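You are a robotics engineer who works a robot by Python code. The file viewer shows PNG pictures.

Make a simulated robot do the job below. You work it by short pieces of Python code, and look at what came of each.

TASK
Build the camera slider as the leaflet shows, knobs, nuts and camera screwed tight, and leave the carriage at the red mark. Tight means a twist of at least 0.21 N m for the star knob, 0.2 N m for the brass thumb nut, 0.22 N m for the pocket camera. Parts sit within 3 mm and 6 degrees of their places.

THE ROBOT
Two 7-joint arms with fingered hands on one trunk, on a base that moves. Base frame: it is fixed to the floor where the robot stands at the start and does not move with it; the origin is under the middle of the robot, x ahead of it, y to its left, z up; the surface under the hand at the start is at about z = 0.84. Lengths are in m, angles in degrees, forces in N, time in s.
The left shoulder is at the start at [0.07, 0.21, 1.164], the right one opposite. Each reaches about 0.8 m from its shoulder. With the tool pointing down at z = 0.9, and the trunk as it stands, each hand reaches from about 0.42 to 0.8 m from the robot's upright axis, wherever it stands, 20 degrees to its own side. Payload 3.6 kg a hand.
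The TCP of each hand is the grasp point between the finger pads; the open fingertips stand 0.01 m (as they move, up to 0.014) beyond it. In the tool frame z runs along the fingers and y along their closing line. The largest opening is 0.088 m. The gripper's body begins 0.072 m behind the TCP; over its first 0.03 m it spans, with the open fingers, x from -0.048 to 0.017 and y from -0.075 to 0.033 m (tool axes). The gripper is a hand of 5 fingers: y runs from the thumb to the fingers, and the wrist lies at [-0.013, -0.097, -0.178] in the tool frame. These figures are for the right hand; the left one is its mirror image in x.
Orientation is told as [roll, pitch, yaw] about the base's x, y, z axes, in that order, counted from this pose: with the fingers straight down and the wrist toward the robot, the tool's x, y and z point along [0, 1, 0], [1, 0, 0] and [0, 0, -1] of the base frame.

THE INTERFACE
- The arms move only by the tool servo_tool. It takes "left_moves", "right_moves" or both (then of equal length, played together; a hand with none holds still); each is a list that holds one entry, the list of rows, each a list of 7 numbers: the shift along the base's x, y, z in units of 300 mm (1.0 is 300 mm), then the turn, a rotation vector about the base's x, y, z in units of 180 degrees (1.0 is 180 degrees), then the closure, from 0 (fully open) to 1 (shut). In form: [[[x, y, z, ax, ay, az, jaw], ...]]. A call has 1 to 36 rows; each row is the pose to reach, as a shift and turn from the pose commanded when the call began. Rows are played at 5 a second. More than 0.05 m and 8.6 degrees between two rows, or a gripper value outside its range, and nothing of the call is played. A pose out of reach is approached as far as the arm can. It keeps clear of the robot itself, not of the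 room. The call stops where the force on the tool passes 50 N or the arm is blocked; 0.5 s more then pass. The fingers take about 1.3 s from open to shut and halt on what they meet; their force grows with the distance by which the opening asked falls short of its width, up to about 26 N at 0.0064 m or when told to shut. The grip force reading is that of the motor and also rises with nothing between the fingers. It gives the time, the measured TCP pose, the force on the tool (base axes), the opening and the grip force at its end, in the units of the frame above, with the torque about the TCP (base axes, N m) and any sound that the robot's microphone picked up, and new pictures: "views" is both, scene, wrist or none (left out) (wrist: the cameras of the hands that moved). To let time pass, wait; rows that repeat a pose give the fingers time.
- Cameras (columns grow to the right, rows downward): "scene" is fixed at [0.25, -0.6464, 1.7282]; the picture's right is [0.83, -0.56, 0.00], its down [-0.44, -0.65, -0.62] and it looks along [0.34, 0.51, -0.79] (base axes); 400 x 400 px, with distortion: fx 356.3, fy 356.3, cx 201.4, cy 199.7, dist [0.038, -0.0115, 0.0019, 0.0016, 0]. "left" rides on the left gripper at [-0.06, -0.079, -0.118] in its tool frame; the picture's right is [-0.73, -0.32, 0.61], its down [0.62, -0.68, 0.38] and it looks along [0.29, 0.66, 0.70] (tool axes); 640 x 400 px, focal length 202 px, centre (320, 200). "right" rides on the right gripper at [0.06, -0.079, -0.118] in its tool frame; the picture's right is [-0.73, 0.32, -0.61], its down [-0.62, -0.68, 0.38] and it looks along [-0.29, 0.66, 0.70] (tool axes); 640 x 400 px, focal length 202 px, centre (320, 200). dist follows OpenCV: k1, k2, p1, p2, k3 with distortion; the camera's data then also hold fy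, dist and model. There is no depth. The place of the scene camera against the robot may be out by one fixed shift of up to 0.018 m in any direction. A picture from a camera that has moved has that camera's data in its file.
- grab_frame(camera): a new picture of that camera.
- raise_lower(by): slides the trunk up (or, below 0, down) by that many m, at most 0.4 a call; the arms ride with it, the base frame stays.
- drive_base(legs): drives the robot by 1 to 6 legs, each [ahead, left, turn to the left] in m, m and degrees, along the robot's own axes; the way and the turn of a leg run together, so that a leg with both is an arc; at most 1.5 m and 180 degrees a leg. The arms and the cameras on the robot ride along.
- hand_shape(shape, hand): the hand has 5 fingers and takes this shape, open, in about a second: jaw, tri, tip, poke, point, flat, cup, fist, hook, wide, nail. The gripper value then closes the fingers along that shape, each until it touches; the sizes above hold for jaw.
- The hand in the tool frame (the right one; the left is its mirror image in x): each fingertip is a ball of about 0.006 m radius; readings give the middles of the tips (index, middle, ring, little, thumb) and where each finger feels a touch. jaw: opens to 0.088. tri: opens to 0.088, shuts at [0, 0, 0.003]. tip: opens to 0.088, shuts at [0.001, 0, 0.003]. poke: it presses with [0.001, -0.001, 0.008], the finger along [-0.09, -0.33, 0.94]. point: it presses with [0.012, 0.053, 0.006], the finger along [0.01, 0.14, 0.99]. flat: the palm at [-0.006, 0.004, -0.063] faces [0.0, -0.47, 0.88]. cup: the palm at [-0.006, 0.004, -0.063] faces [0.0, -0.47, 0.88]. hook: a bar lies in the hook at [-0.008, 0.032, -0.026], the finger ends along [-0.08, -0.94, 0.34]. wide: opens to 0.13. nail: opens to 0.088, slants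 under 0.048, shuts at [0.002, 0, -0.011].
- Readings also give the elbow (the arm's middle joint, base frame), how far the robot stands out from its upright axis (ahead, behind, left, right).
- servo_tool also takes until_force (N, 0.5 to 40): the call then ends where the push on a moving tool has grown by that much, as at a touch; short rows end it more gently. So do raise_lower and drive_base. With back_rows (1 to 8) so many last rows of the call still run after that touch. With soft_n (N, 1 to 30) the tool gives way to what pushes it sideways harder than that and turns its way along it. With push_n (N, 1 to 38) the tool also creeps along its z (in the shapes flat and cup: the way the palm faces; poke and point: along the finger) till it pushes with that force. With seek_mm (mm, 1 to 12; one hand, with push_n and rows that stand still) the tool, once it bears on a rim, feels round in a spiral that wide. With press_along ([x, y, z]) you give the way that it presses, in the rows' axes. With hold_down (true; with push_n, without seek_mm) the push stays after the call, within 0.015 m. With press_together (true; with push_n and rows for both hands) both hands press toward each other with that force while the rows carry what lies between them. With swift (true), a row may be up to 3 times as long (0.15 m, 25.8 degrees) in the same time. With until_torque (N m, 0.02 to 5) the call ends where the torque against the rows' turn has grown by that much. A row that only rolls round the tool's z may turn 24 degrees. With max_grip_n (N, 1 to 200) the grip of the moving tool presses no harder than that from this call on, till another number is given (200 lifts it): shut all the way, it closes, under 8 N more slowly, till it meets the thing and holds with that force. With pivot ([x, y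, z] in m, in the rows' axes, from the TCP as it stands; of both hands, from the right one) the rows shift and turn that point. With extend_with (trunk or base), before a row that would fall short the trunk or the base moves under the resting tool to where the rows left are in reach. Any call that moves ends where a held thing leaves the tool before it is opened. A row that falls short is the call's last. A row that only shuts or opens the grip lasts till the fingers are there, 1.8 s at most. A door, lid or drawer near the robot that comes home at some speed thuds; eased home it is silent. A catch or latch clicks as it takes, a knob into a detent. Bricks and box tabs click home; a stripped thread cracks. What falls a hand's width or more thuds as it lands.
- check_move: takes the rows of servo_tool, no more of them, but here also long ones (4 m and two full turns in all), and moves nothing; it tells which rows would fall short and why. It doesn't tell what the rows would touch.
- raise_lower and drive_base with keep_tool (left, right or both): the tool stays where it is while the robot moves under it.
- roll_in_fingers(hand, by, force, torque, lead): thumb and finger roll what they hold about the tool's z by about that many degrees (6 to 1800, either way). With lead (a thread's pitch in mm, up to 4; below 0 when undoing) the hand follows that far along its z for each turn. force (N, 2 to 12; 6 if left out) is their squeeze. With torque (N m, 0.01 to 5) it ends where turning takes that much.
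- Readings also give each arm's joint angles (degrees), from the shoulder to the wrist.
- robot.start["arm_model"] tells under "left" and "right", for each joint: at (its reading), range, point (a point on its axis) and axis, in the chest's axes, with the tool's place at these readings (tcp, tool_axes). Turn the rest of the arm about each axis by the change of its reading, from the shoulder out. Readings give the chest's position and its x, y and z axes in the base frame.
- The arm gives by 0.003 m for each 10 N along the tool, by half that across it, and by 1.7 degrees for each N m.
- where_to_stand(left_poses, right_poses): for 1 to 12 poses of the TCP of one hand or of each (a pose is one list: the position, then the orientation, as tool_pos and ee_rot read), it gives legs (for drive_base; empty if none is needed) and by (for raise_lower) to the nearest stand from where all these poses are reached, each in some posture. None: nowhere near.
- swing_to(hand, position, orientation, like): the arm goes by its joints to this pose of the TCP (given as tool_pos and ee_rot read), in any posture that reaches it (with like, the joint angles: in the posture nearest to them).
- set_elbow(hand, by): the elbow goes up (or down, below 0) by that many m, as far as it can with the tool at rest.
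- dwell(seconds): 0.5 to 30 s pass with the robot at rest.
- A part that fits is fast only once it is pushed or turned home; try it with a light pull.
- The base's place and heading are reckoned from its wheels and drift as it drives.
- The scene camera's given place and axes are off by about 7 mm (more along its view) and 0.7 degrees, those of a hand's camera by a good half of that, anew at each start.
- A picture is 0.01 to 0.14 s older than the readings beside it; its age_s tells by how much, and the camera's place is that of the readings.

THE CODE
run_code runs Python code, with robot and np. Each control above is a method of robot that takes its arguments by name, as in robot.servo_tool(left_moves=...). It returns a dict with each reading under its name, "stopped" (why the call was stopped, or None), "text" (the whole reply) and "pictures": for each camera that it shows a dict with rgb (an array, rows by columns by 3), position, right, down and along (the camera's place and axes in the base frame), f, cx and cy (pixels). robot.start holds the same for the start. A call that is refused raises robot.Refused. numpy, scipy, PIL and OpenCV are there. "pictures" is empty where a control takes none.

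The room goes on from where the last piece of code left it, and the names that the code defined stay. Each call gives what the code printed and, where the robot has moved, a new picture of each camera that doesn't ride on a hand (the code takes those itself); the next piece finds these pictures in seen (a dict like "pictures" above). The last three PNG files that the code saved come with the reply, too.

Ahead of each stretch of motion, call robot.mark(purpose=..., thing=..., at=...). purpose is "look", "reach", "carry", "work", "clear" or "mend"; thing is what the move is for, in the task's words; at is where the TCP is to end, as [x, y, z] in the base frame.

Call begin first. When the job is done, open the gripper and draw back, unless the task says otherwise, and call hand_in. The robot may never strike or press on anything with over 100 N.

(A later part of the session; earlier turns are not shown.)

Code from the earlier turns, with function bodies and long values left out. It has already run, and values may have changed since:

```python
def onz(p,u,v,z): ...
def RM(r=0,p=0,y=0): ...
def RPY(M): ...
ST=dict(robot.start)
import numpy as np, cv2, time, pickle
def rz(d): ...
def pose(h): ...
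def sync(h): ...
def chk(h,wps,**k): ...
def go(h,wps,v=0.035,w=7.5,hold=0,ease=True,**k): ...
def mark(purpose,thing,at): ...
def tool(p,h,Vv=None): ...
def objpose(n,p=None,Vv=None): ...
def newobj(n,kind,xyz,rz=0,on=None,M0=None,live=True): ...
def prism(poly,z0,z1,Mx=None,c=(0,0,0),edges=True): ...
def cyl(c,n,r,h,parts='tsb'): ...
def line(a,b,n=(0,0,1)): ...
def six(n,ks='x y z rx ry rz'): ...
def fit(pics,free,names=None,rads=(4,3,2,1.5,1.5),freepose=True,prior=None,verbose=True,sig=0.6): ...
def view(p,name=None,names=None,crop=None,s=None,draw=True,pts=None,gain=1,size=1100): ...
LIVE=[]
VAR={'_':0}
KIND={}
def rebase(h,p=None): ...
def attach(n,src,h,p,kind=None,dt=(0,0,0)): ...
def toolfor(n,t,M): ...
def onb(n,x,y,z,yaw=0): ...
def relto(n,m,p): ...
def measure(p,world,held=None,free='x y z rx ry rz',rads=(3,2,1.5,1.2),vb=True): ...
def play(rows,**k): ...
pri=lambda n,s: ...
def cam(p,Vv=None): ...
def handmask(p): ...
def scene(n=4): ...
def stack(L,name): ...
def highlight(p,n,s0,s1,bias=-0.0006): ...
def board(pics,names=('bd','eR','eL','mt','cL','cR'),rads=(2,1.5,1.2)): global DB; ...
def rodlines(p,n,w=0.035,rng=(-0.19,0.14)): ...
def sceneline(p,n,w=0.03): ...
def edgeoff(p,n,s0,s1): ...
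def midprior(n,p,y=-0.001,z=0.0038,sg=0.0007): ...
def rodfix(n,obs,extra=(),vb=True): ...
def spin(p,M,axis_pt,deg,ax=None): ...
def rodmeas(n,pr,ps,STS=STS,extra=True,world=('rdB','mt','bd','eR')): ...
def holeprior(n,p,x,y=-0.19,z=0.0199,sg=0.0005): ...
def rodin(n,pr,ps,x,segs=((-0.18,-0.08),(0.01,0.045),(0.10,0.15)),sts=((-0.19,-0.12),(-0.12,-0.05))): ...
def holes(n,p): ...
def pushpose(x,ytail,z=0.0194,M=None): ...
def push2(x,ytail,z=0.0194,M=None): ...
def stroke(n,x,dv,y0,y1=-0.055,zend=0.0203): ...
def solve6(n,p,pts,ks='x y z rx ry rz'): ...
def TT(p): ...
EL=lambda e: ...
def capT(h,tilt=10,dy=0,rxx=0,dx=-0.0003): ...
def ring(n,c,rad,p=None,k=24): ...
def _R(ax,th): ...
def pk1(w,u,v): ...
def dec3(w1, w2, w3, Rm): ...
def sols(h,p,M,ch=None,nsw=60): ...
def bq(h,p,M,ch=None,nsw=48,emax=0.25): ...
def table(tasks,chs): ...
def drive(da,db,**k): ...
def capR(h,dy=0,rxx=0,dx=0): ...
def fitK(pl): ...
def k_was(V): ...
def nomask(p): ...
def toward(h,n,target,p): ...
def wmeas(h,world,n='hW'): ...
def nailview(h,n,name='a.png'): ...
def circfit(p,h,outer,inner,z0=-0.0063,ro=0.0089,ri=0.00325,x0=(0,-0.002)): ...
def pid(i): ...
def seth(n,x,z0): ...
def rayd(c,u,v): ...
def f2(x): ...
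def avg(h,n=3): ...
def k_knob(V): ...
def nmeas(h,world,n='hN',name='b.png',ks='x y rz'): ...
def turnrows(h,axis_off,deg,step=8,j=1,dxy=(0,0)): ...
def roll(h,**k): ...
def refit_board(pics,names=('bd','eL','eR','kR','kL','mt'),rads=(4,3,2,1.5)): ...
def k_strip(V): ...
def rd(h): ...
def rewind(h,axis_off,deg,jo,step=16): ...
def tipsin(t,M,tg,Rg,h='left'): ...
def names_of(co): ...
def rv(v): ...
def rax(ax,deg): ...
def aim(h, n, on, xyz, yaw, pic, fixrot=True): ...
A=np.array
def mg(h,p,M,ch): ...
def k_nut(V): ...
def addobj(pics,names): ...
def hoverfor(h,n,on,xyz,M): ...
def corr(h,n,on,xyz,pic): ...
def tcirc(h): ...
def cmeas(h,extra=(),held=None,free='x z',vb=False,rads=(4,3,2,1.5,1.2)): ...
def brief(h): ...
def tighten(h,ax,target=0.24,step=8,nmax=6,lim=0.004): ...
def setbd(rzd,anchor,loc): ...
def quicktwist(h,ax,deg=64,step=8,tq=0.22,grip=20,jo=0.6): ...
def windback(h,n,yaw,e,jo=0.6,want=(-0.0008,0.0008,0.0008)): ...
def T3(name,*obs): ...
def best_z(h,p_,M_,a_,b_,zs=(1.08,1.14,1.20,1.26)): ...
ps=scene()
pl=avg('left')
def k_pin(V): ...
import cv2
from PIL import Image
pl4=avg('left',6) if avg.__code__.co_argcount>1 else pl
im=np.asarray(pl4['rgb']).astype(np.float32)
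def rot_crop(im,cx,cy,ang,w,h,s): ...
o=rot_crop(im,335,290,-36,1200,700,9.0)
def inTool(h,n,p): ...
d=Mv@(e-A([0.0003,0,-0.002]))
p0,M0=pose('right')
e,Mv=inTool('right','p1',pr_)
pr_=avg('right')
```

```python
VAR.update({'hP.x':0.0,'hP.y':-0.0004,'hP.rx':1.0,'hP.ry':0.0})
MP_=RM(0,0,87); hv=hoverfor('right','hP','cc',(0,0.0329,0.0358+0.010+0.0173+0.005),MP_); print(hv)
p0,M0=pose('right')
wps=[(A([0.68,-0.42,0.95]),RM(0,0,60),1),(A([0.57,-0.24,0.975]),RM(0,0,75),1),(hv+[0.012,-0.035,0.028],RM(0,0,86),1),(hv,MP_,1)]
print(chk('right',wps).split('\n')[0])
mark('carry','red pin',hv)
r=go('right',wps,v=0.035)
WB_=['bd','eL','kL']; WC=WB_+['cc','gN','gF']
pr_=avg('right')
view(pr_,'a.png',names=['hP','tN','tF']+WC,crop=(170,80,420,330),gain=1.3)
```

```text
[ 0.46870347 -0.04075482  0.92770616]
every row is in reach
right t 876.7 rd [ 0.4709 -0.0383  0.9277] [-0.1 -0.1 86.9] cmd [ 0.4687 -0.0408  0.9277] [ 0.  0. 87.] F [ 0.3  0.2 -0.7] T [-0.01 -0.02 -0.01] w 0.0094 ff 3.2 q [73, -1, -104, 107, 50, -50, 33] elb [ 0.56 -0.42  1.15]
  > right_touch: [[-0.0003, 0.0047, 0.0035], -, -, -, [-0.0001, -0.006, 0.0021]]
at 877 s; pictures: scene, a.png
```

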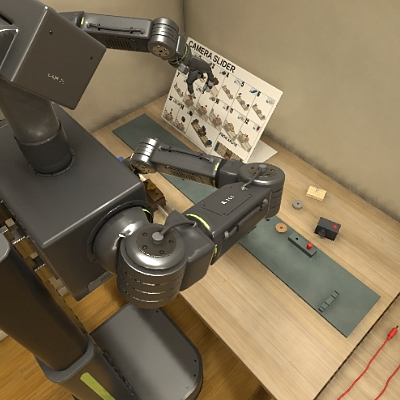

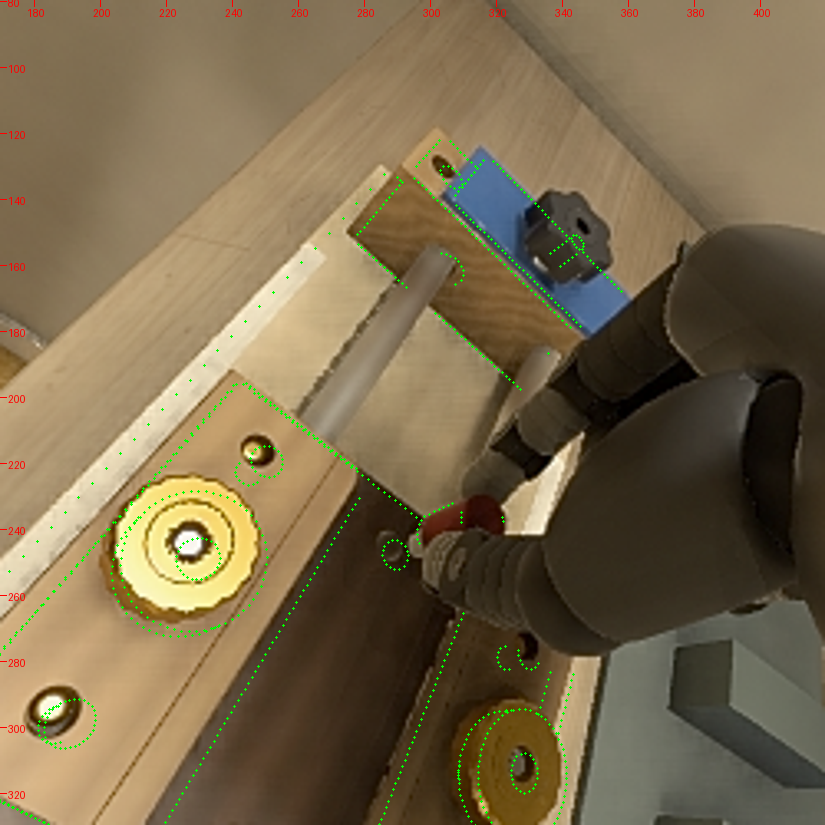

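```python
VAR['bd.x']-=0.0025
fit([pr_],['bd.x','bd.y','bd.rz','cc.y','cc.rz'],names=WC+['tN','tF','mt'],rads=(5,4,3,2,1.5,1.2),verbose=2)
relto('hP','cc',pr_)
t_,R_=objpose('hP',pr_); tip=t_+R_@A([0,0,-0.027]); tc,Rc=objpose('cc',pr_); print('tip in cc',np.round(Rc.T@(tip-tc)*1000,1))
view(pr_,'a.png',names=['hP','tN','tF']+WC,crop=(170,80,420,330),gain=1.3)
view(pr_,'b.png',names=['hP','cc'],crop=(270,215,335,275),gain=2.5,pts=[tip,t_+R_@A([0,0,-0.0173])])
```

```text
588/bd:72,0.32 588/cc:212,0.38 588/eL:113,0.15 588/gF:151,0.28 588/gN:244,0.26 588/kL:57,0.17 588/mt:44,0.14 588/tF:93,0.38 588/tN:105,0.39
  bd x 463.53(0.27) y -106.85(0.87) rz -2.77(0.10)
  cc y 33.54(0.33) rz -0.47(0.06)
  r124 x 1.29(0.30) y 0.00(0.80) z -0.70(0.11) rx -0.04(0.07) ry -0.05(0.05) rz 0.02(0.09)
hP in cc [ 5.11 34.91 66.53] [ 0.85 -0.15 35.08]
tip in cc [ 4.9 35.3 39.5]
at 877 s; pictures: a.png, b.png
```

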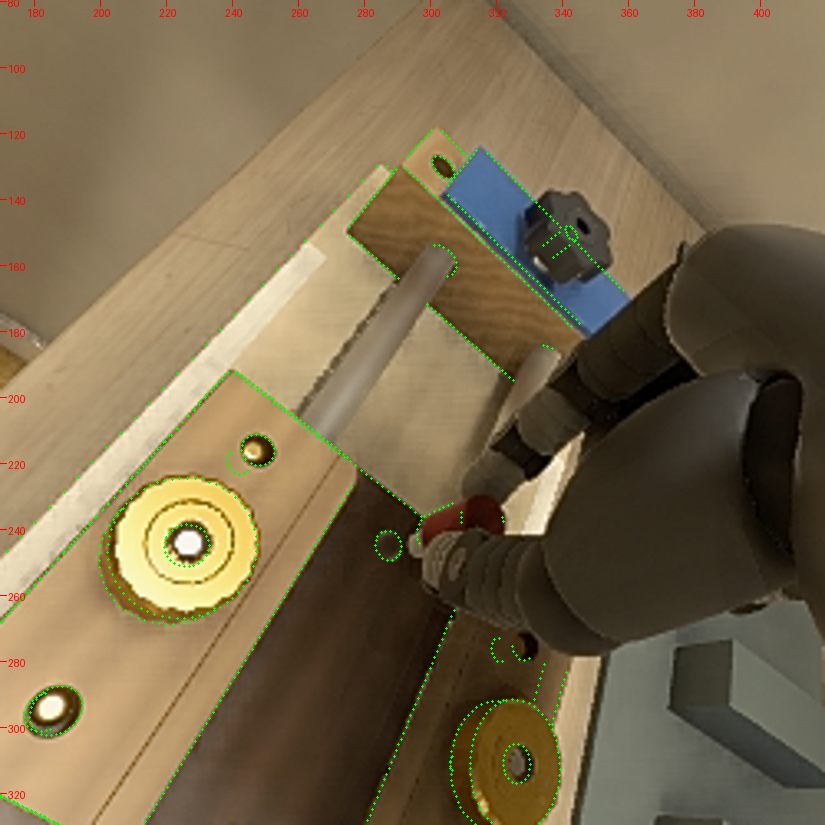

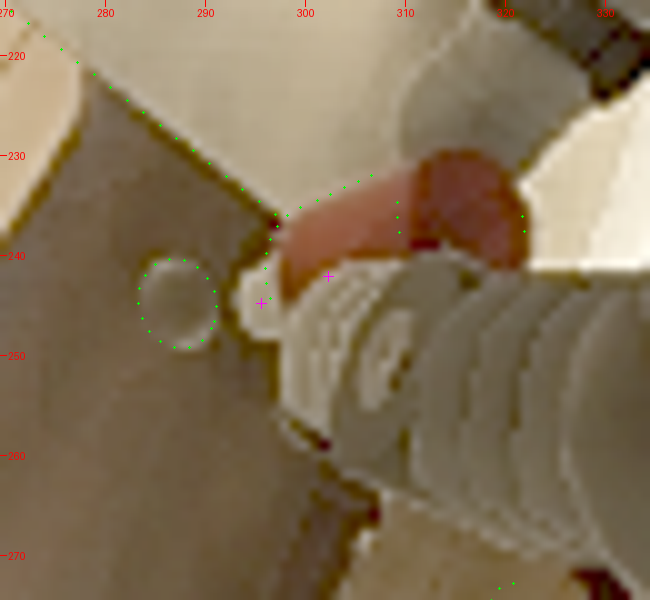

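```python
def pintip(p,n='hP'):
    t_,R_=objpose(n,p); tip=t_+R_@A([0,0,-0.0268]); tc,Rc=objpose('cc',p); x=Rc.T@(tip-tc); print('tip in cc',np.round(x*1000,1)); return tip,x,Rc
tip,x,Rc=pintip(pr_)
p0,M0=pose('right'); d=Rc@(A([0,0.0329,0.0383])-x)*A([0.92,0.92,1])
r=go('right',[(p0+d,M0,1)],v=0.003,hold=1)
pr_=cmeas('right',extra=['tN','tF']); tip,x,Rc=pintip(pr_)
view(pr_,'b.png',names=['hP','cc'],crop=(270,215,335,275),gain=2.5,pts=[tip])
```

```text
tip in cc [ 4.9 35.3 39.7]
right t 877.7 rd [ 0.4649 -0.0433  0.9268] [-0.1 -0.1 86.9] cmd [ 0.464  -0.0427  0.9263] [ 0.  0. 87.] F [ 0.1  0.3 -0.3] T [-0.04 -0.    0.  ] w 0.0094 ff 3.2 q [74, -1, -104, 109, 49, -50, 35] elb [ 0.56 -0.42  1.16]
  > right_touch: [[-0.0001, 0.0052, 0.0026], -, -, -, [-0.0007, -0.0059, 0.0019]]
tip in cc [-1.3 31.8 39.4]
at 878 s; pictures: scene, b.png
```

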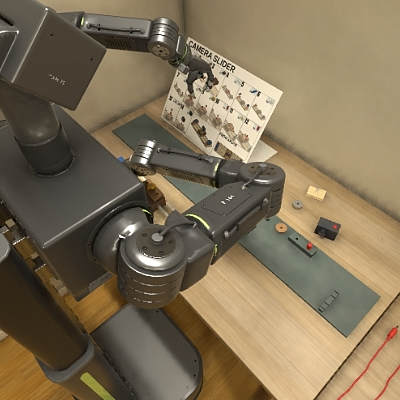

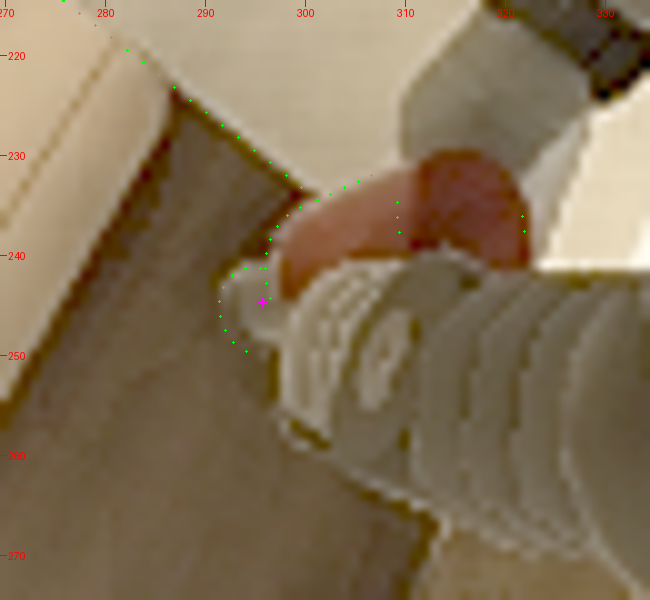

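```python
p0,M0=pose('right'); d=Rc@A([0.0007,0.0007,0])
mark('carry','red pin',p0+d+[0,0,-0.013])
r=play({'right':[(p0+d,M0,1)]*18},push_n=2.0); sync('right')
pr_=cmeas('right',extra=['tN','tF']); tip,x,Rc=pintip(pr_)
view(pr_,'b.png',names=['hP','cc'],crop=(270,215,335,275),gain=2.5,pts=[tip])
```

```text
right t 881.7 rd [ 0.4659 -0.0417  0.9153] [-0.1  0.  86.9] cmd [ 0.4659 -0.0417  0.9153] [-0.1  0.  86.9] F [ 0.6  0.3 -0.2] T [ 0.01 -0.01  0.01] w 0.0109 ff 3.0 q [72, -1, -106, 107, 48, -49, 35] elb [ 0.56 -0.42  1.14]
  > left_mean force: [-0.05, -0.09, 0.05] | right_mean force: [0.13, 0.15, -0.25] | right_touch: [[-0.0006, 0.0056, 0.003], -, -, -, [-0.0009, -0.0058, 0.0016]]
tip in cc [-0.2 32.1 26.7]
at 882 s; pictures: scene, b.png
```

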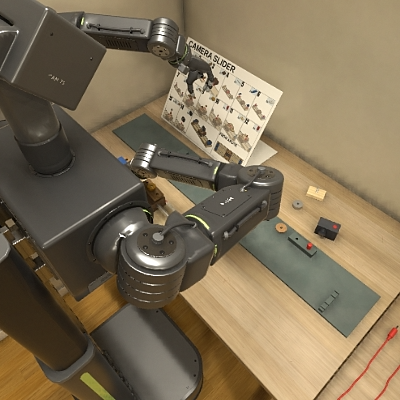

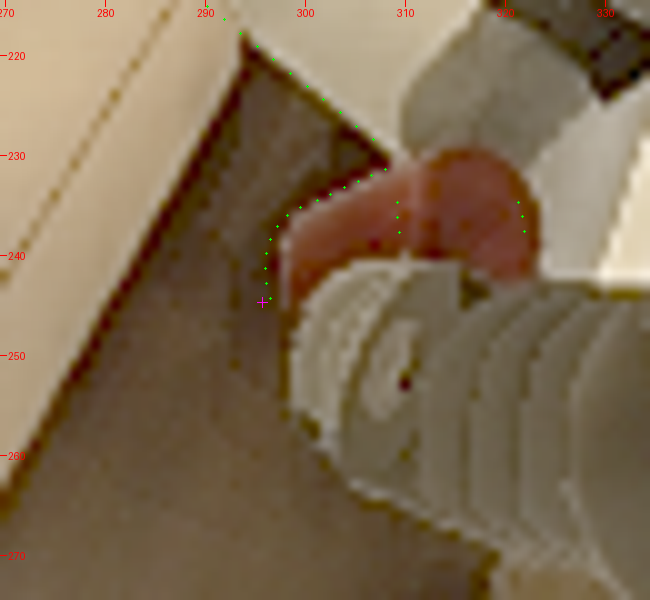

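```python
p0,M0=pose('right')
r=play({'right':[(p0,M0,1)]*6},push_n=3.0); sync('right')
pr_=cmeas('right',extra=['tN','tF']); tip,x,Rc=pintip(pr_)
view(pr_,'b.png',names=['hP','cc'],crop=(270,215,335,275),gain=2.5,pts=[tip])
# plan the way to the plate
MPl=RM(15,0,-70); hvP=A([0.8985,-0.3945,0.850])+A([0,0,0.035])
p0,M0=pose('right')
wps=[(p0+[0,0,0.025],M0,0.65),(A([0.53,-0.14,0.985]),RM(0,0,72),0.4),(A([0.66,-0.28,0.99]),RM(4,0,25),0.15),(A([0.80,-0.36,0.96]),RM(10,0,-30),0.1),(hvP+[-0.02,0.005,0.025],RM(15,0,-64),0.1),(hvP,MPl,0.1)]
print(chk('right',wps+[(hvP-[0,0,0.036],MPl,0.1)]))
for w in wps: print(bq('right',w[0],w[1]))
```

```text
right t 883.0 rd [ 0.4656 -0.0416  0.9128] [-0.1 -0.1 86.9] cmd [ 0.4656 -0.0416  0.9128] [-0.1 -0.1 86.9] F [0.7 1.3 2.7] T [ 0.01 -0.01 -0.01] w 0.0115 ff 3.4 q [72, -1, -106, 107, 48, -49, 35] elb [ 0.56 -0.41  1.15]
  > left_mean force: [0.08, -0.09, 0.05] | right_mean force: [-0.28, 0.44, 1.23] | right_touch: [[0.0003, 0.0052, 0.0031], -, -, -, [-0.001, -0.0063, 0.0023]]
tip in cc [-0.3 32.1 24.6]
right hand would fall short: row 27 (row 27: the arm is stretched; short by 0.004 m and 0.0 degrees; another posture of the arm reaches the last pose; with extend_with the robot looks for a place from which the rows are in reach)
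right fingertips at the last pose, as now bent (base frame): [[0.953, -0.269, 0.845], [0.929, -0.267, 0.888], [0.914, -0.273, 0.891], [0.904, -0.277, 0.894], [0.941, -0.251, 0.846]]
(23, [66, 1, -97, 109, 49, -57, 28], [0.55, -0.42, 1.12])
(21, [108, 9, -123, 123, 47, -32, 70], [0.56, -0.47, 1.33])
(22, [104, 34, -122, 121, 46, -48, 86], [0.53, -0.6, 1.3])
(20, [99, 26, -124, 93, 54, -60, 119], [0.55, -0.56, 1.28])
(16, [87, 10, -125, 55, 65, -65, 132], [0.57, -0.48, 1.22])
(18, [80, 0, -128, 31, 74, -62, 125], [0.57, -0.42, 1.18])
at 883 s; pictures: scene, b.png
```

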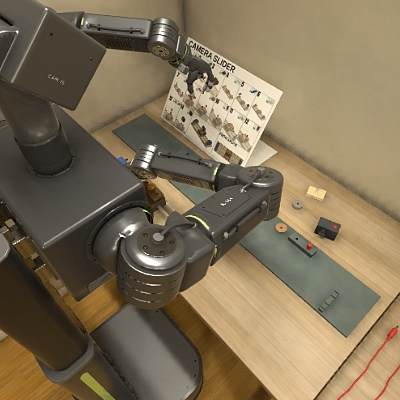

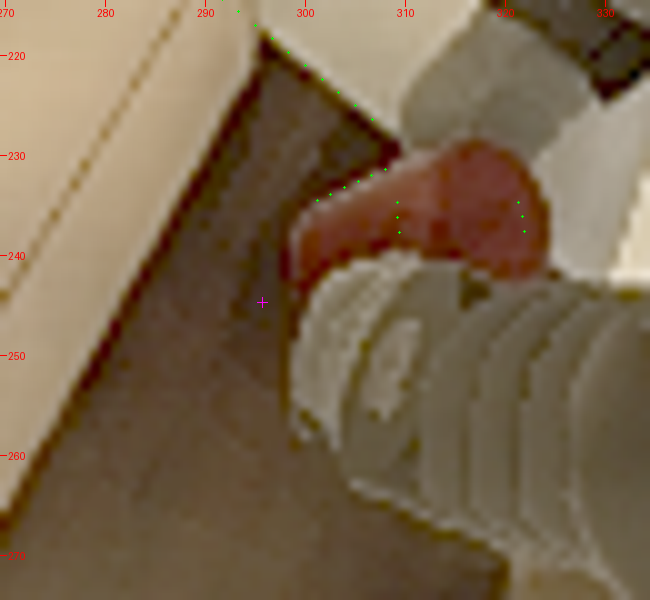

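```python
MPl=RM(20,0,-70)
wps=[(p0+[0,0,0.025],M0,0.65),(A([0.53,-0.14,0.985]),RM(0,0,72),0.5),(A([0.66,-0.28,0.99]),RM(5,0,25),0.35),(A([0.80,-0.36,0.96]),RM(13,0,-30),0.25),(hvP+[-0.022,0.003,0.022],RM(20,0,-64),0.2),(hvP+[-0.005,0,0],MPl,0.2)]
print(chk('right',wps+[(hvP+[0.004,0,-0.038],MPl,0.2)]))
print(onz(cam(ps),343,175,0.841),onz(cam(ps),390,201,0.841))
```

```text
every row is in reach
right fingertips at the last pose, as now bent (base frame): [[0.957, -0.268, 0.843], [0.93, -0.268, 0.884], [0.915, -0.274, 0.886], [0.905, -0.278, 0.887], [0.946, -0.25, 0.844]]
[ 1.02915648 -0.40694931  0.841     ] [ 1.04196554 -0.56471975  0.841     ]
at 883 s; pictures: scene
```

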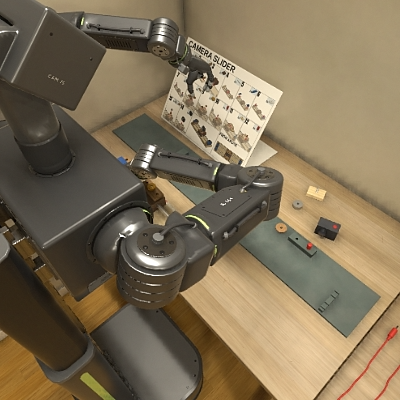

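```python
mark('clear','red pin',p0+[0,0,0.025])
r=play({'right':[(p0,M0,0.72),(p0,M0,0.68),(p0+[0,0,0.008],M0,0.68),(p0+[0,0,0.018],M0,0.66)]},quiet=True)
LIVE.remove('hP'); newobj('pL','pin',(0,0.0329,0.0358+0.0173),0,on='cc')
pk=avg('right')
mark('reach','camera plate',hvP)
r=go('right',[(p0+[0.004,-0.008,0.04],M0,0.62)]+wps[1:],w=8.0)
pr_=avg('right'); ps=scene()
view(pr_,'a.png',draw=False,crop=(200,130,420,350),gain=1.2)
fit([pk],['cc.y','cc.rz'],names=WC+['tN','tF'],rads=(3,2,1.5,1.2),verbose=2)
view(pk,'b.png',names=['pL','cc'],crop=(250,200,350,290),gain=2)
```

```text
right t 891.7 rd [ 0.8925 -0.3937  0.886 ] [ 19.8  -0.1 -69.6] cmd [ 0.8935 -0.3945  0.885 ] [ 20.   0. -70.] F [ 0.5  0.3 -0.4] T [0.01 0.02 0.02] w 0.0724 ff 0.0 q [72, 11, -95, 48, 38, -73, 130] elb [ 0.56 -0.48  1.15]
600/bd:71,0.32 600/cc:270,0.38 600/eL:120,0.14 600/gF:133,0.26 600/gN:291,0.23 600/kL:50,0.21 600/tF:86,0.37 600/tN:108,0.37
  cc y 33.57(0.33) rz -0.61(0.06)
  r128 x 0.94(0.06) y 0.28(0.35) z -1.01(0.11) rx 0.00(0.07) ry -0.02(0.06) rz 0.00(0.04)
at 892 s; pictures: scene, a.png, b.png
```

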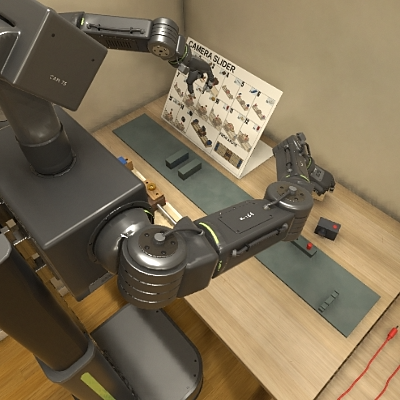

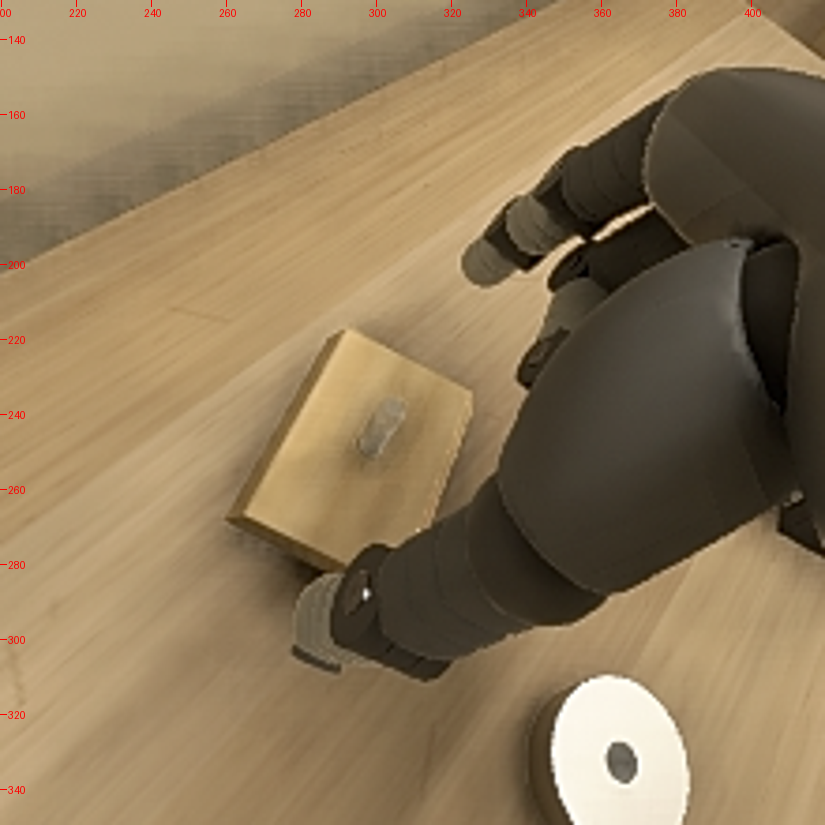

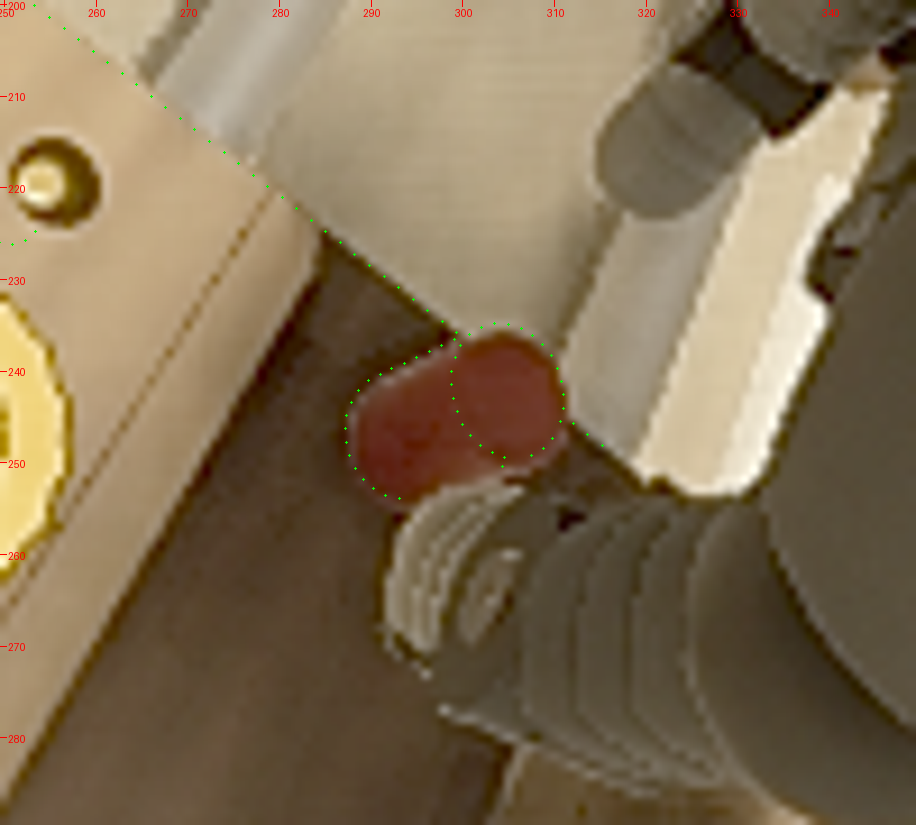

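```python
print(k_strip(VAR)[:3]); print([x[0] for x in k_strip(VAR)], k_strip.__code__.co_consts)
print(prism([(0,0),(1,0),(1,1)],0,1)[:2] if False else '')
print(line((0,0,0),(1,0,0)))
view(pr_,'a.png',draw=False,crop=(250,205,340,295),gain=1.3)
```

```text
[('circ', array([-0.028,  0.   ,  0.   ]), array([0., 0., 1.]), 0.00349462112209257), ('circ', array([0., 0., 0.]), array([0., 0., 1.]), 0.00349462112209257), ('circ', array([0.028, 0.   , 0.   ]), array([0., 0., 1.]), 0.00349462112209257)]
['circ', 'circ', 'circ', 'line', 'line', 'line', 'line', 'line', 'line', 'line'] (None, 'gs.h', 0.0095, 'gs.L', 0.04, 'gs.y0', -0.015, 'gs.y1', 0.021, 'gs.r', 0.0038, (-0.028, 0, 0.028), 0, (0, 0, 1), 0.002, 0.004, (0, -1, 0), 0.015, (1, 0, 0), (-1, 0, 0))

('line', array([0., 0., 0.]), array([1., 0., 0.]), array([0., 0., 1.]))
at 892 s; pictures: a.png
```

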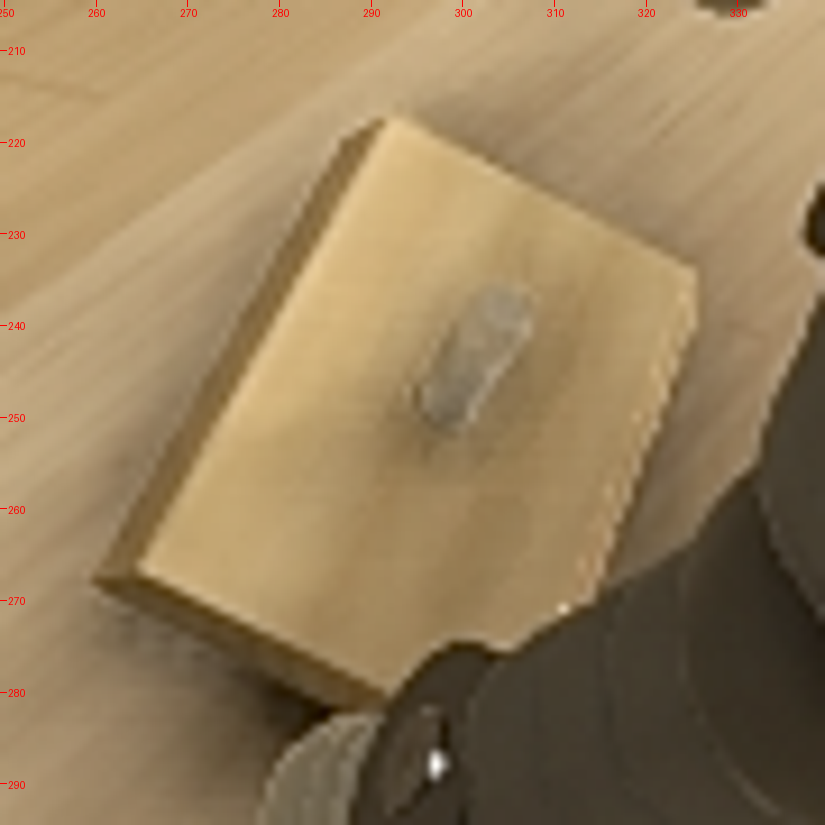

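```python
c_=cam(pr_)
zp=0.8502
C={k:onz(c_,*uv,zp) for k,uv in dict(FR=(292,217),NR=(325.6,233.5),FL=(264.5,266.5),stud=(298.2,248)).items()}
for k,v in C.items(): print(k,np.round(v,4))
print('W',np.linalg.norm(C['FR']-C['NR']),'L',np.linalg.norm(C['FR']-C['FL']),'dir',np.degrees(np.arctan2(*(C['FR']-C['FL'])[[1,0]])))
print('bottom',np.round(onz(c_,259.5,267.5,0.841),4),np.round(onz(c_,287,220.3,0.841),4),np.round(onz(c_,326,239.5,0.841),4),np.round(onz(c_,314.5,270,0.841),4))
def k_plate(V):
    L=V.get('pt.L',0.025); Wt=V.get('pt.Wt',0.017); Wb=V.get('pt.Wb',0.022); H=V.get('pt.H',0.009); sr=V.get('pt.sr',0.003); sh=V.get('pt.sh',0.02); e=0.002
    o=[line((-L+e,Wt,0),(L-e,Wt,0)),line((-L+e,-Wt,0),(L-e,-Wt,0)),line((L,-Wt+e,0),(L,Wt-e,0)),line((-L,-Wt+e,0),(-L,Wt-e,0)),
       line((-L+e,Wb,-H),(L-0.006,Wb,-H),(0,0.86,0.5)),line((-L+e,-Wb,-H),(L-0.006,-Wb,-H),(0,-0.86,0.5)),
       line((-L,-Wb+e,-H),(-L,Wb-e,-H),(-1,0,0)),line((L,-Wt+e,-H),(L,Wt-e,-H),(1,0,0)),
       cyl((0,0,0),(0,0,1),sr,sh,'ts')]
    return o
KIND['plate']=k_plate
VAR.update({'pt.L':0.025,'pt.Wt':0.017,'pt.Wb':0.022,'pt.H':0.009,'pt.sr':0.003,'pt.sh':0.02})
ctr=(C['NR']+C['FL'])/2
newobj('pt0','plate',(ctr[0],ctr[1],zp),-70); addobj([pr_,pid(541),pid(351)],['pt0'])
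view(pr_,'a.png',names=['pt0'],crop=(250,205,340,295),gain=1.3)
view(pid(541),'b.png',names=['pt0'],crop=(240,100,285,140),gain=1.2)
view(pid(351),'c.png',names=['pt0'],crop=(298,175,335,208),gain=1.0)
```

```text
FR [ 0.9237 -0.4132  0.8502]
NR [ 0.8908 -0.4262  0.8502]
FL [ 0.9054 -0.3647  0.8502]
stud [ 0.8983 -0.3956  0.8502]
W 0.035417930175658294 L 0.051786754277699944 dir -69.33221377721097
bottom [ 0.909  -0.3641  0.841 ] [ 0.9266 -0.4122  0.841 ] [ 0.887  -0.4277  0.841 ] [ 0.8755 -0.3967  0.841 ]
at 892 s; pictures: a.png, b.png, c.png
```

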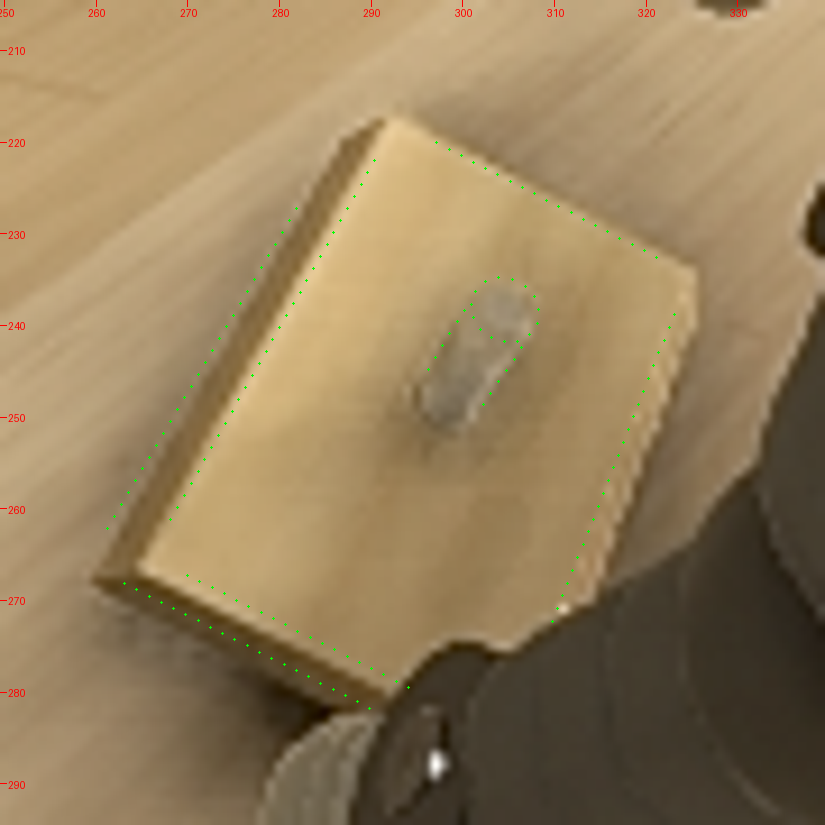

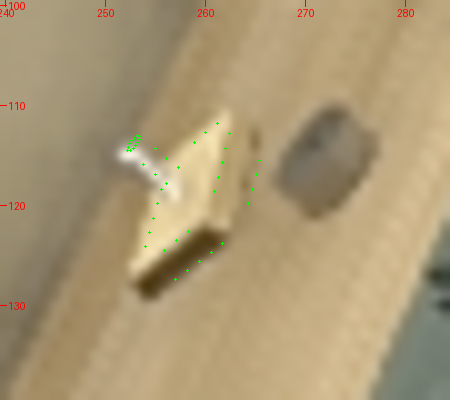

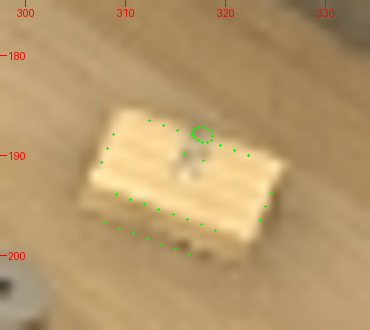

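```python
VAR.update({'pt.L':0.0259,'pt.Wt':0.0177,'pt.Wb':0.0213,'pt.H':0.0092,'pt.sh':0.019,'pt0.rz':-69.3})
fit([pr_],['pt0.x','pt0.y','pt0.rz','pt.L','pt.Wt','pt.Wb','pt.sh'],names=['pt0'],rads=(1.5,1.2,1.0),freepose=False)
view(pr_,'b.png',names=['pt0'],crop=(250,205,340,295),gain=1.3)
tv,Mv=tool(pr_,'right'); tg,Rg=objpose('pt0',pr_); p0,M0=pose('right')
def tips2(t,M,tg,Rg,h='right'): return [np.round(Rg.T@(t+M@A(ST[h+'_fingertips'][i])-tg)*1000,1) for i in (0,4)]
print(tips2(tv,Mv,tg,Rg), ST['right_fingertips'])
dR=rz(VAR['pt0.rz']-RPY(Mv)[2]); M1=dR@M0
tt=tg+A([0,0,-0.0015])-dR@Mv@A([0,0,0.003]); p1=p0+(tt-tv)
print(p1,RPY(M1),chk('right',[(p1,M1,0.25)]).split('\n')[0])
r=go('right',[(p1+[-0.002,0,0.014],M1,0.22),(p1+[0,0,0.001],M1,0.27)],v=0.012,hold=1)
pr_=avg('right'); fit([pr_],['pt0.x','pt0.y','pt0.rz'],names=['pt0'],rads=(3,2,1.5,1.2),freepose=False)
tv,Mv=tool(pr_,'right'); tg,Rg=objpose('pt0',pr_); print(tips2(tv,Mv,tg,Rg))
view(pr_,'a.png',names=['pt0'],crop=(250,190,370,310),gain=1.3)
```

```text
603/pt0:124,0.07
  pt0 x 898.02(0.11) y -395.18(0.11) rz -69.30(0.33)
  pt L 25.98(0.10) Wt 17.74(0.14) Wb 21.20(0.16) sh 18.72(1.02)
[array([38.1, -3.8, 31. ]), array([-46. ,  -4. ,  31.2])] [[0.0002, 0.0416, 0.0039], [-0.0064, -0.0028, -0.0398], [-0.0211, -0.0057, -0.0472], [-0.0311, -0.0077, -0.0523], [-0.0004, -0.0425, 0.0033]]
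[ 0.89852415 -0.39637081  0.85181823] [ 20.           0.         -69.61895633] every row is in reach
right t 892.9 rd [ 0.8976 -0.3962  0.851 ] [ 19.6  -0.1 -69.4] cmd [ 0.8985 -0.3964  0.8528] [ 20.    0.  -69.6] F [-0.  -0.3 -0.1] T [-0.   -0.02  0.  ] w 0.0687 ff 0.1 q [68, 6, -95, 36, 37, -66, 128] elb [ 0.55 -0.45  1.13]
607/pt0:122,0.10
  pt0 x 898.04(0.07) y -394.60(0.08) rz -69.25(0.29)
[array([38.8, -1. , -2.9]), array([-39.3,  -0.3,  -2.8])]
at 893 s; pictures: scene, b.png, a.png
```

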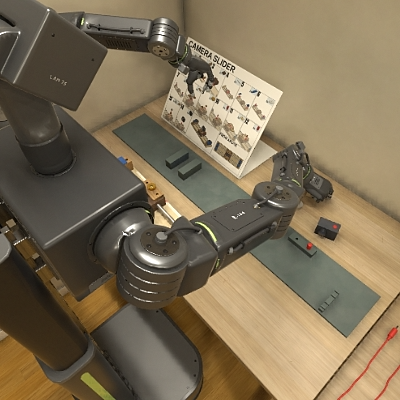

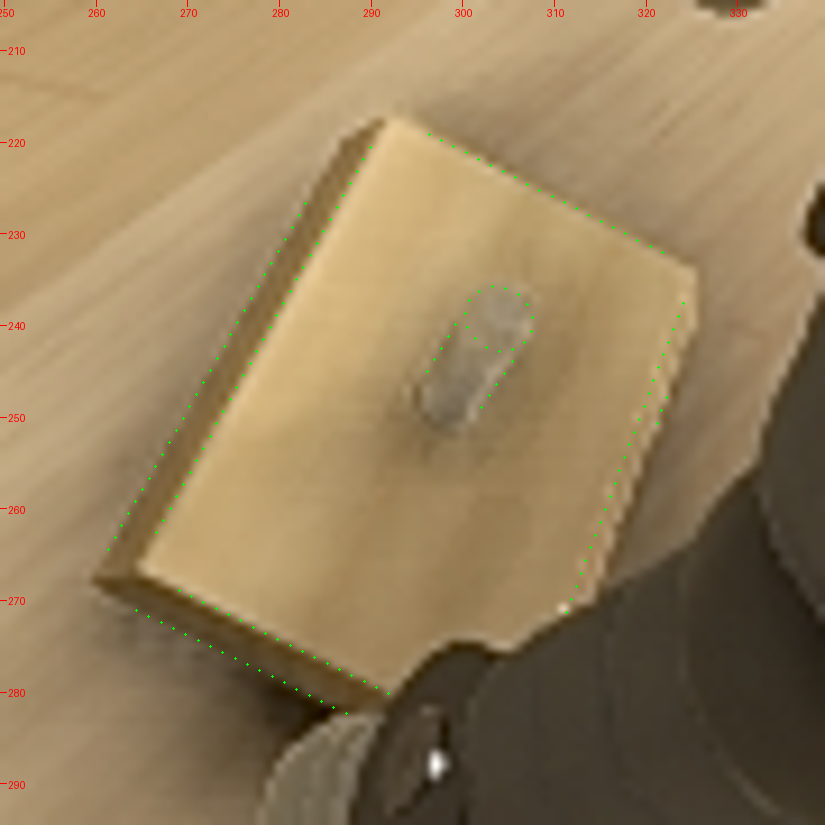

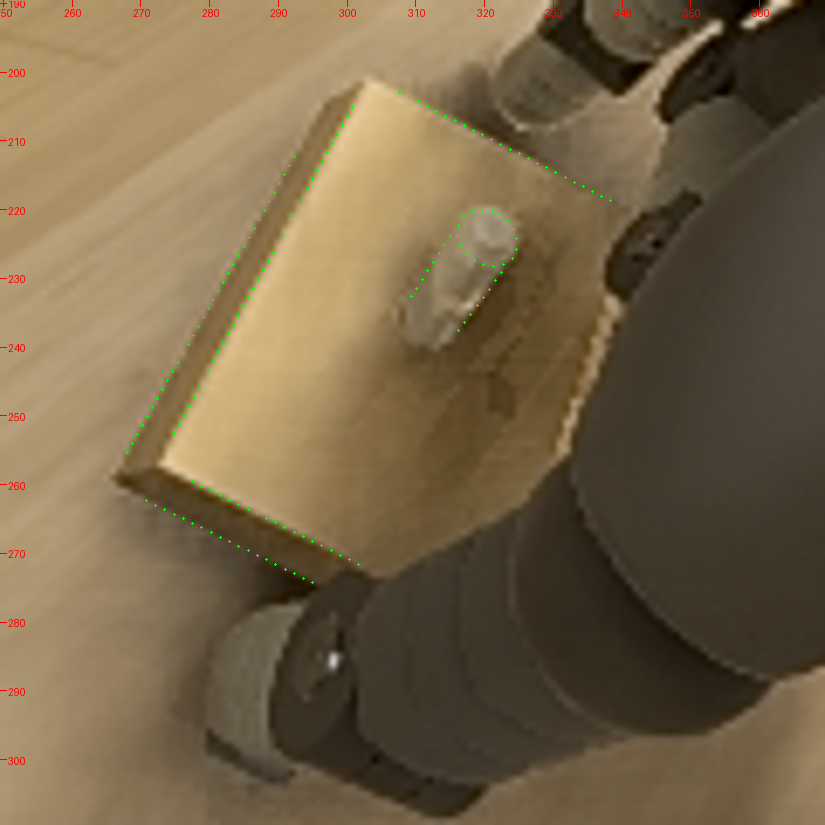

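```python
p0,M0=pose('right')
r=play({'right':[(p0,M0,0.33),(p0,M0,1),(p0,M0,1),(p0,M0,1)]},max_grip_n=5)
pr_=avg('right'); fit([pr_],['pt0.x','pt0.y','pt0.rz'],names=['pt0'],rads=(3,2,1.5,1.2),freepose=False)
tv,Mv=tool(pr_,'right'); tg,Rg=objpose('pt0',pr_); print(tips2(tv,Mv,tg,Rg))
view(pr_,'a.png',names=['pt0'],crop=(250,190,370,310),gain=1.3)
attach('hQ','pt0','right',pr_)
t,M=onb('cc',0,-0.040-0.026-0.014,0.0358+0.0092+0.008,90)
pt_,Mt=toolfor('hQ',t,M); print(pt_,RPY(Mt), bq('right',pt_,Mt))
wps=[(p0+[-0.004,0,0.02],M0,1),(A([0.83,-0.37,0.93]),RM(19,0,-45),1),(A([0.70,-0.31,0.97]),RM(18,0,10),1),(A([0.56,-0.22,0.97]),RM(19,0,62),1),(pt_+[0.012,-0.005,0.025],rz(-3)@Mt,1),(pt_,Mt,1)]
t2_,M2_=onb('cc',0,-0.013,0.0358+0.0092,90); pe,Me=toolfor('hQ',t2_,M2_)
print(chk('right',wps+[(pt_-[0,0,0.008],Mt,1),(pe,Me,1)]))
for w in wps: print(bq('right',w[0],w[1]))
```

```text
right t 894.9 rd [ 0.8974 -0.3961  0.8508] [ 19.8  -0.2 -69.4] cmd [ 0.8985 -0.3964  0.8528] [ 20.    0.  -69.6] F [1.  0.4 1.2] T [-0.   -0.01 -0.04] w 0.0473 ff 5.0 q [68, 6, -95, 36, 37, -66, 128] elb [ 0.55 -0.45  1.13]
  > left_mean force: [-0.13, 0.0, 0.03] | right_mean force: [0.02, 0.0, -0.04] | right_touch: [[0.0001, 0.0253, 0.0029], -, -, -, [-0.0005, -0.0255, 0.002]]
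610/pt0:102,0.10
  pt0 x 898.02(0.07) y -395.06(0.10) rz -69.84(0.31)
[array([29.7, -1.9, -3.1]), array([-30.5,  -1.2,  -2.5])]
[ 0.4621662  -0.15316989  0.91455525] [20.02276627 -0.09459431 86.84913916] (28, [83, 19, -116, 116, 82, -27, 15], [0.56, -0.52, 1.2])
every row is in reach
right fingertips at the last pose, as now bent (base frame): [[0.471, 0.01, 0.902], [0.496, -0.019, 0.945], [0.511, -0.021, 0.945], [0.521, -0.021, 0.946], [0.476, -0.049, 0.903]]
(19, [79, 6, -122, 43, 60, -62, 136], [0.57, -0.46, 1.17])
(19, [92, 24, -123, 85, 48, -61, 136], [0.56, -0.55, 1.24])
(28, [92, 44, -113, 115, 43, -43, 91], [0.51, -0.64, 1.24])
(23, [99, 33, -123, 121, 77, -22, 37], [0.54, -0.59, 1.27])
(25, [87, 21, -115, 118, 83, -27, 18], [0.56, -0.53, 1.22])
(28, [83, 19, -116, 116, 82, -27, 15], [0.56, -0.52, 1.2])
at 895 s; pictures: scene, a.png
```

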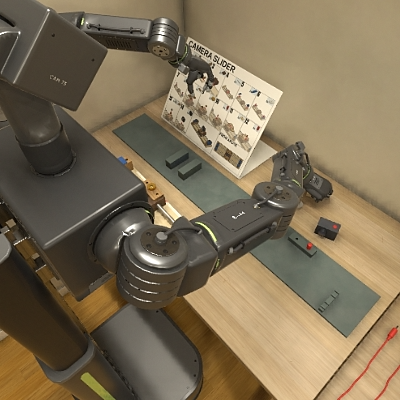

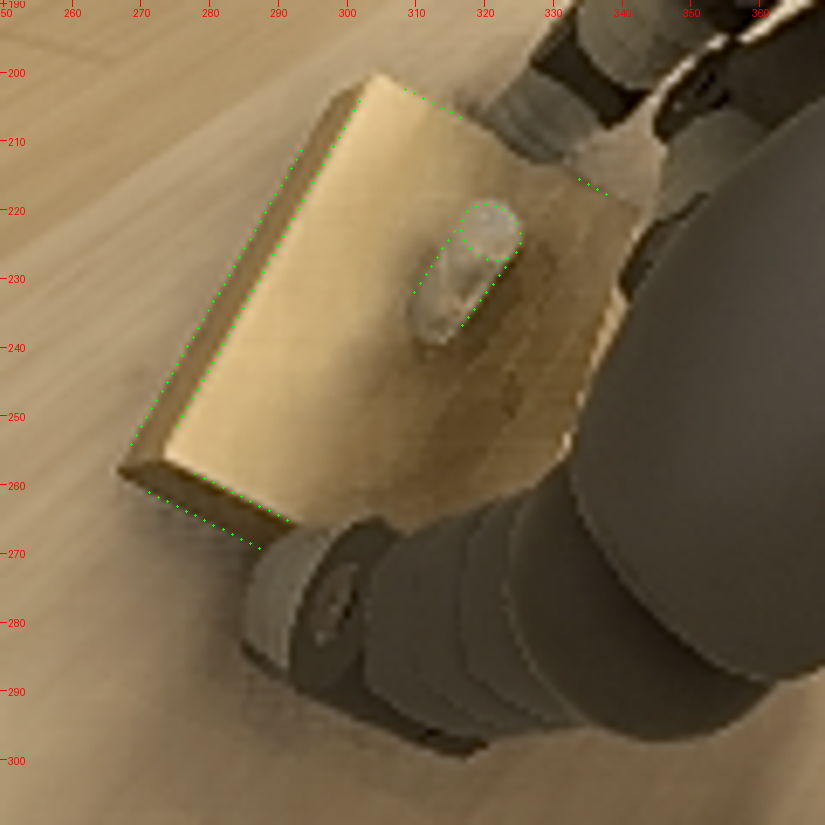

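```python
mark('carry','camera plate',pt_)
r=go('right',wps,w=8.0,v=0.035)
pr_=avg('right')
fit([pr_],['cc.y','cc.rz'],names=WC+['tN','tF','pL'],rads=(4,3,2,1.5,1.2),verbose=2)
fit([pr_],six('hQ','x y z rx ry rz'),names=['hQ'],rads=(3,2,1.5,1.2),freepose=False); relto('hQ','cc',pr_)
view(pr_,'a.png',names=['hQ','tN','tF','pL']+WC,crop=(200,110,420,330),gain=1.5)
```

```text
right t 901.2 rd [ 0.4631 -0.1525  0.9147] [20.   0.  87.2] cmd [ 0.4622 -0.1532  0.9146] [20.  -0.1 86.8] F [-0.   0.5 -1.3] T [-0.02  0.02 -0.04] w 0.0471 ff 4.8 q [88, 16, -122, 116, 83, -22, 17] elb [ 0.57 -0.51  1.22]
  > right_touch: [[-0.0004, 0.0261, 0.0025], -, -, -, [0.0001, -0.026, 0.0022]]
613/bd:86,0.09 613/cc:91,0.30 613/eL:122,0.16 613/gF:1,0.82 613/gN:108,0.18 613/kL:53,0.16 613/pL:30,0.28 613/tN:61,0.31
  cc y 33.37(0.42) rz -0.93(0.17)
  r132 x 0.67(0.09) y -0.09(0.47) z 0.09(0.17) rx -0.11(0.05) ry 0.00(0.08) rz 0.01(0.04)
613/hQ:106,0.06
  hQ x 1.78(0.21) y 0.91(0.32) z 1.87(0.60) rx -0.50(0.41) ry -1.27(0.56) rz 0.56(0.31)
hQ in cc [  0.89 -78.42  51.96] [-0.5  -1.07 91.09]
at 901 s; pictures: scene, a.png
```

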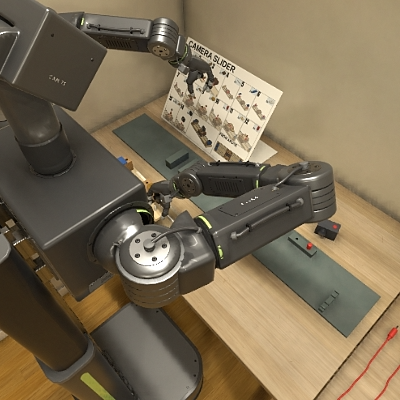

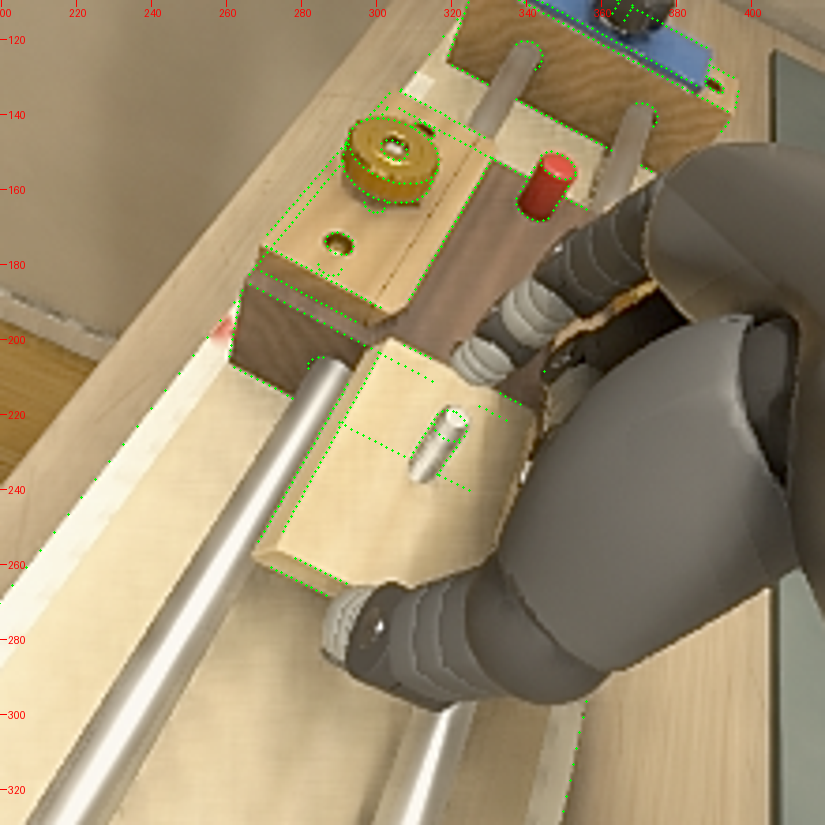

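```python
PS_=[pid(588),pid(600),pid(594),pid(562)]
fit(PS_[:3],['gN.x','gN.y','gN.rz','gF.x','gF.y','gF.rz'],names=['cc','gN','gF','tN','tF'],rads=(2,1.5,1.2),verbose=1)
print({k:round(v,5) for k,v in VAR.items() if k.startswith('gs.')})
view(pid(600),'a.png',names=['gN','gF','cc'],crop=(170,190,370,400),gain=1.5)
VAR['hQ.y']=0.0002
fit([pr_],six('hQ','x z rx ry rz'),names=['hQ'],rads=(2,1.5,1.2),freepose=False); relto('hQ','cc',pr_)
```

```text
588/cc:217,0.15 588/gF:153,0.26 588/gN:245,0.23 588/tF:93,0.32 588/tN:104,0.43 600/cc:273,0.24 600/gF:132,0.18 600/gN:295,0.16 600/tF:84,0.35 600/tN:107,0.41 594/cc:256,0.24 594/gF:140,0.15 594/gN:308,0.15 594/tF:81,0.37 594/tN:109,0.38
  gN x -39.20(0.05) y -0.34(0.04) rz -90.30(0.08)
  gF x 40.49(0.09) y 0.41(0.05) rz 89.58(0.16)
{'gs.h': 0.00893, 'gs.L': 0.03992, 'gs.y0': -0.015, 'gs.y1': 0.02152, 'gs.r': 0.00349}
613/hQ:104,0.09
  hQ x 2.25(0.09) z 0.46(0.18) rx -0.84(0.39) ry -0.06(0.43) rz 0.52(0.30)
hQ in cc [  0.93 -79.13  53.45] [-0.82  0.13 91.04]
at 901 s; pictures: a.png
```

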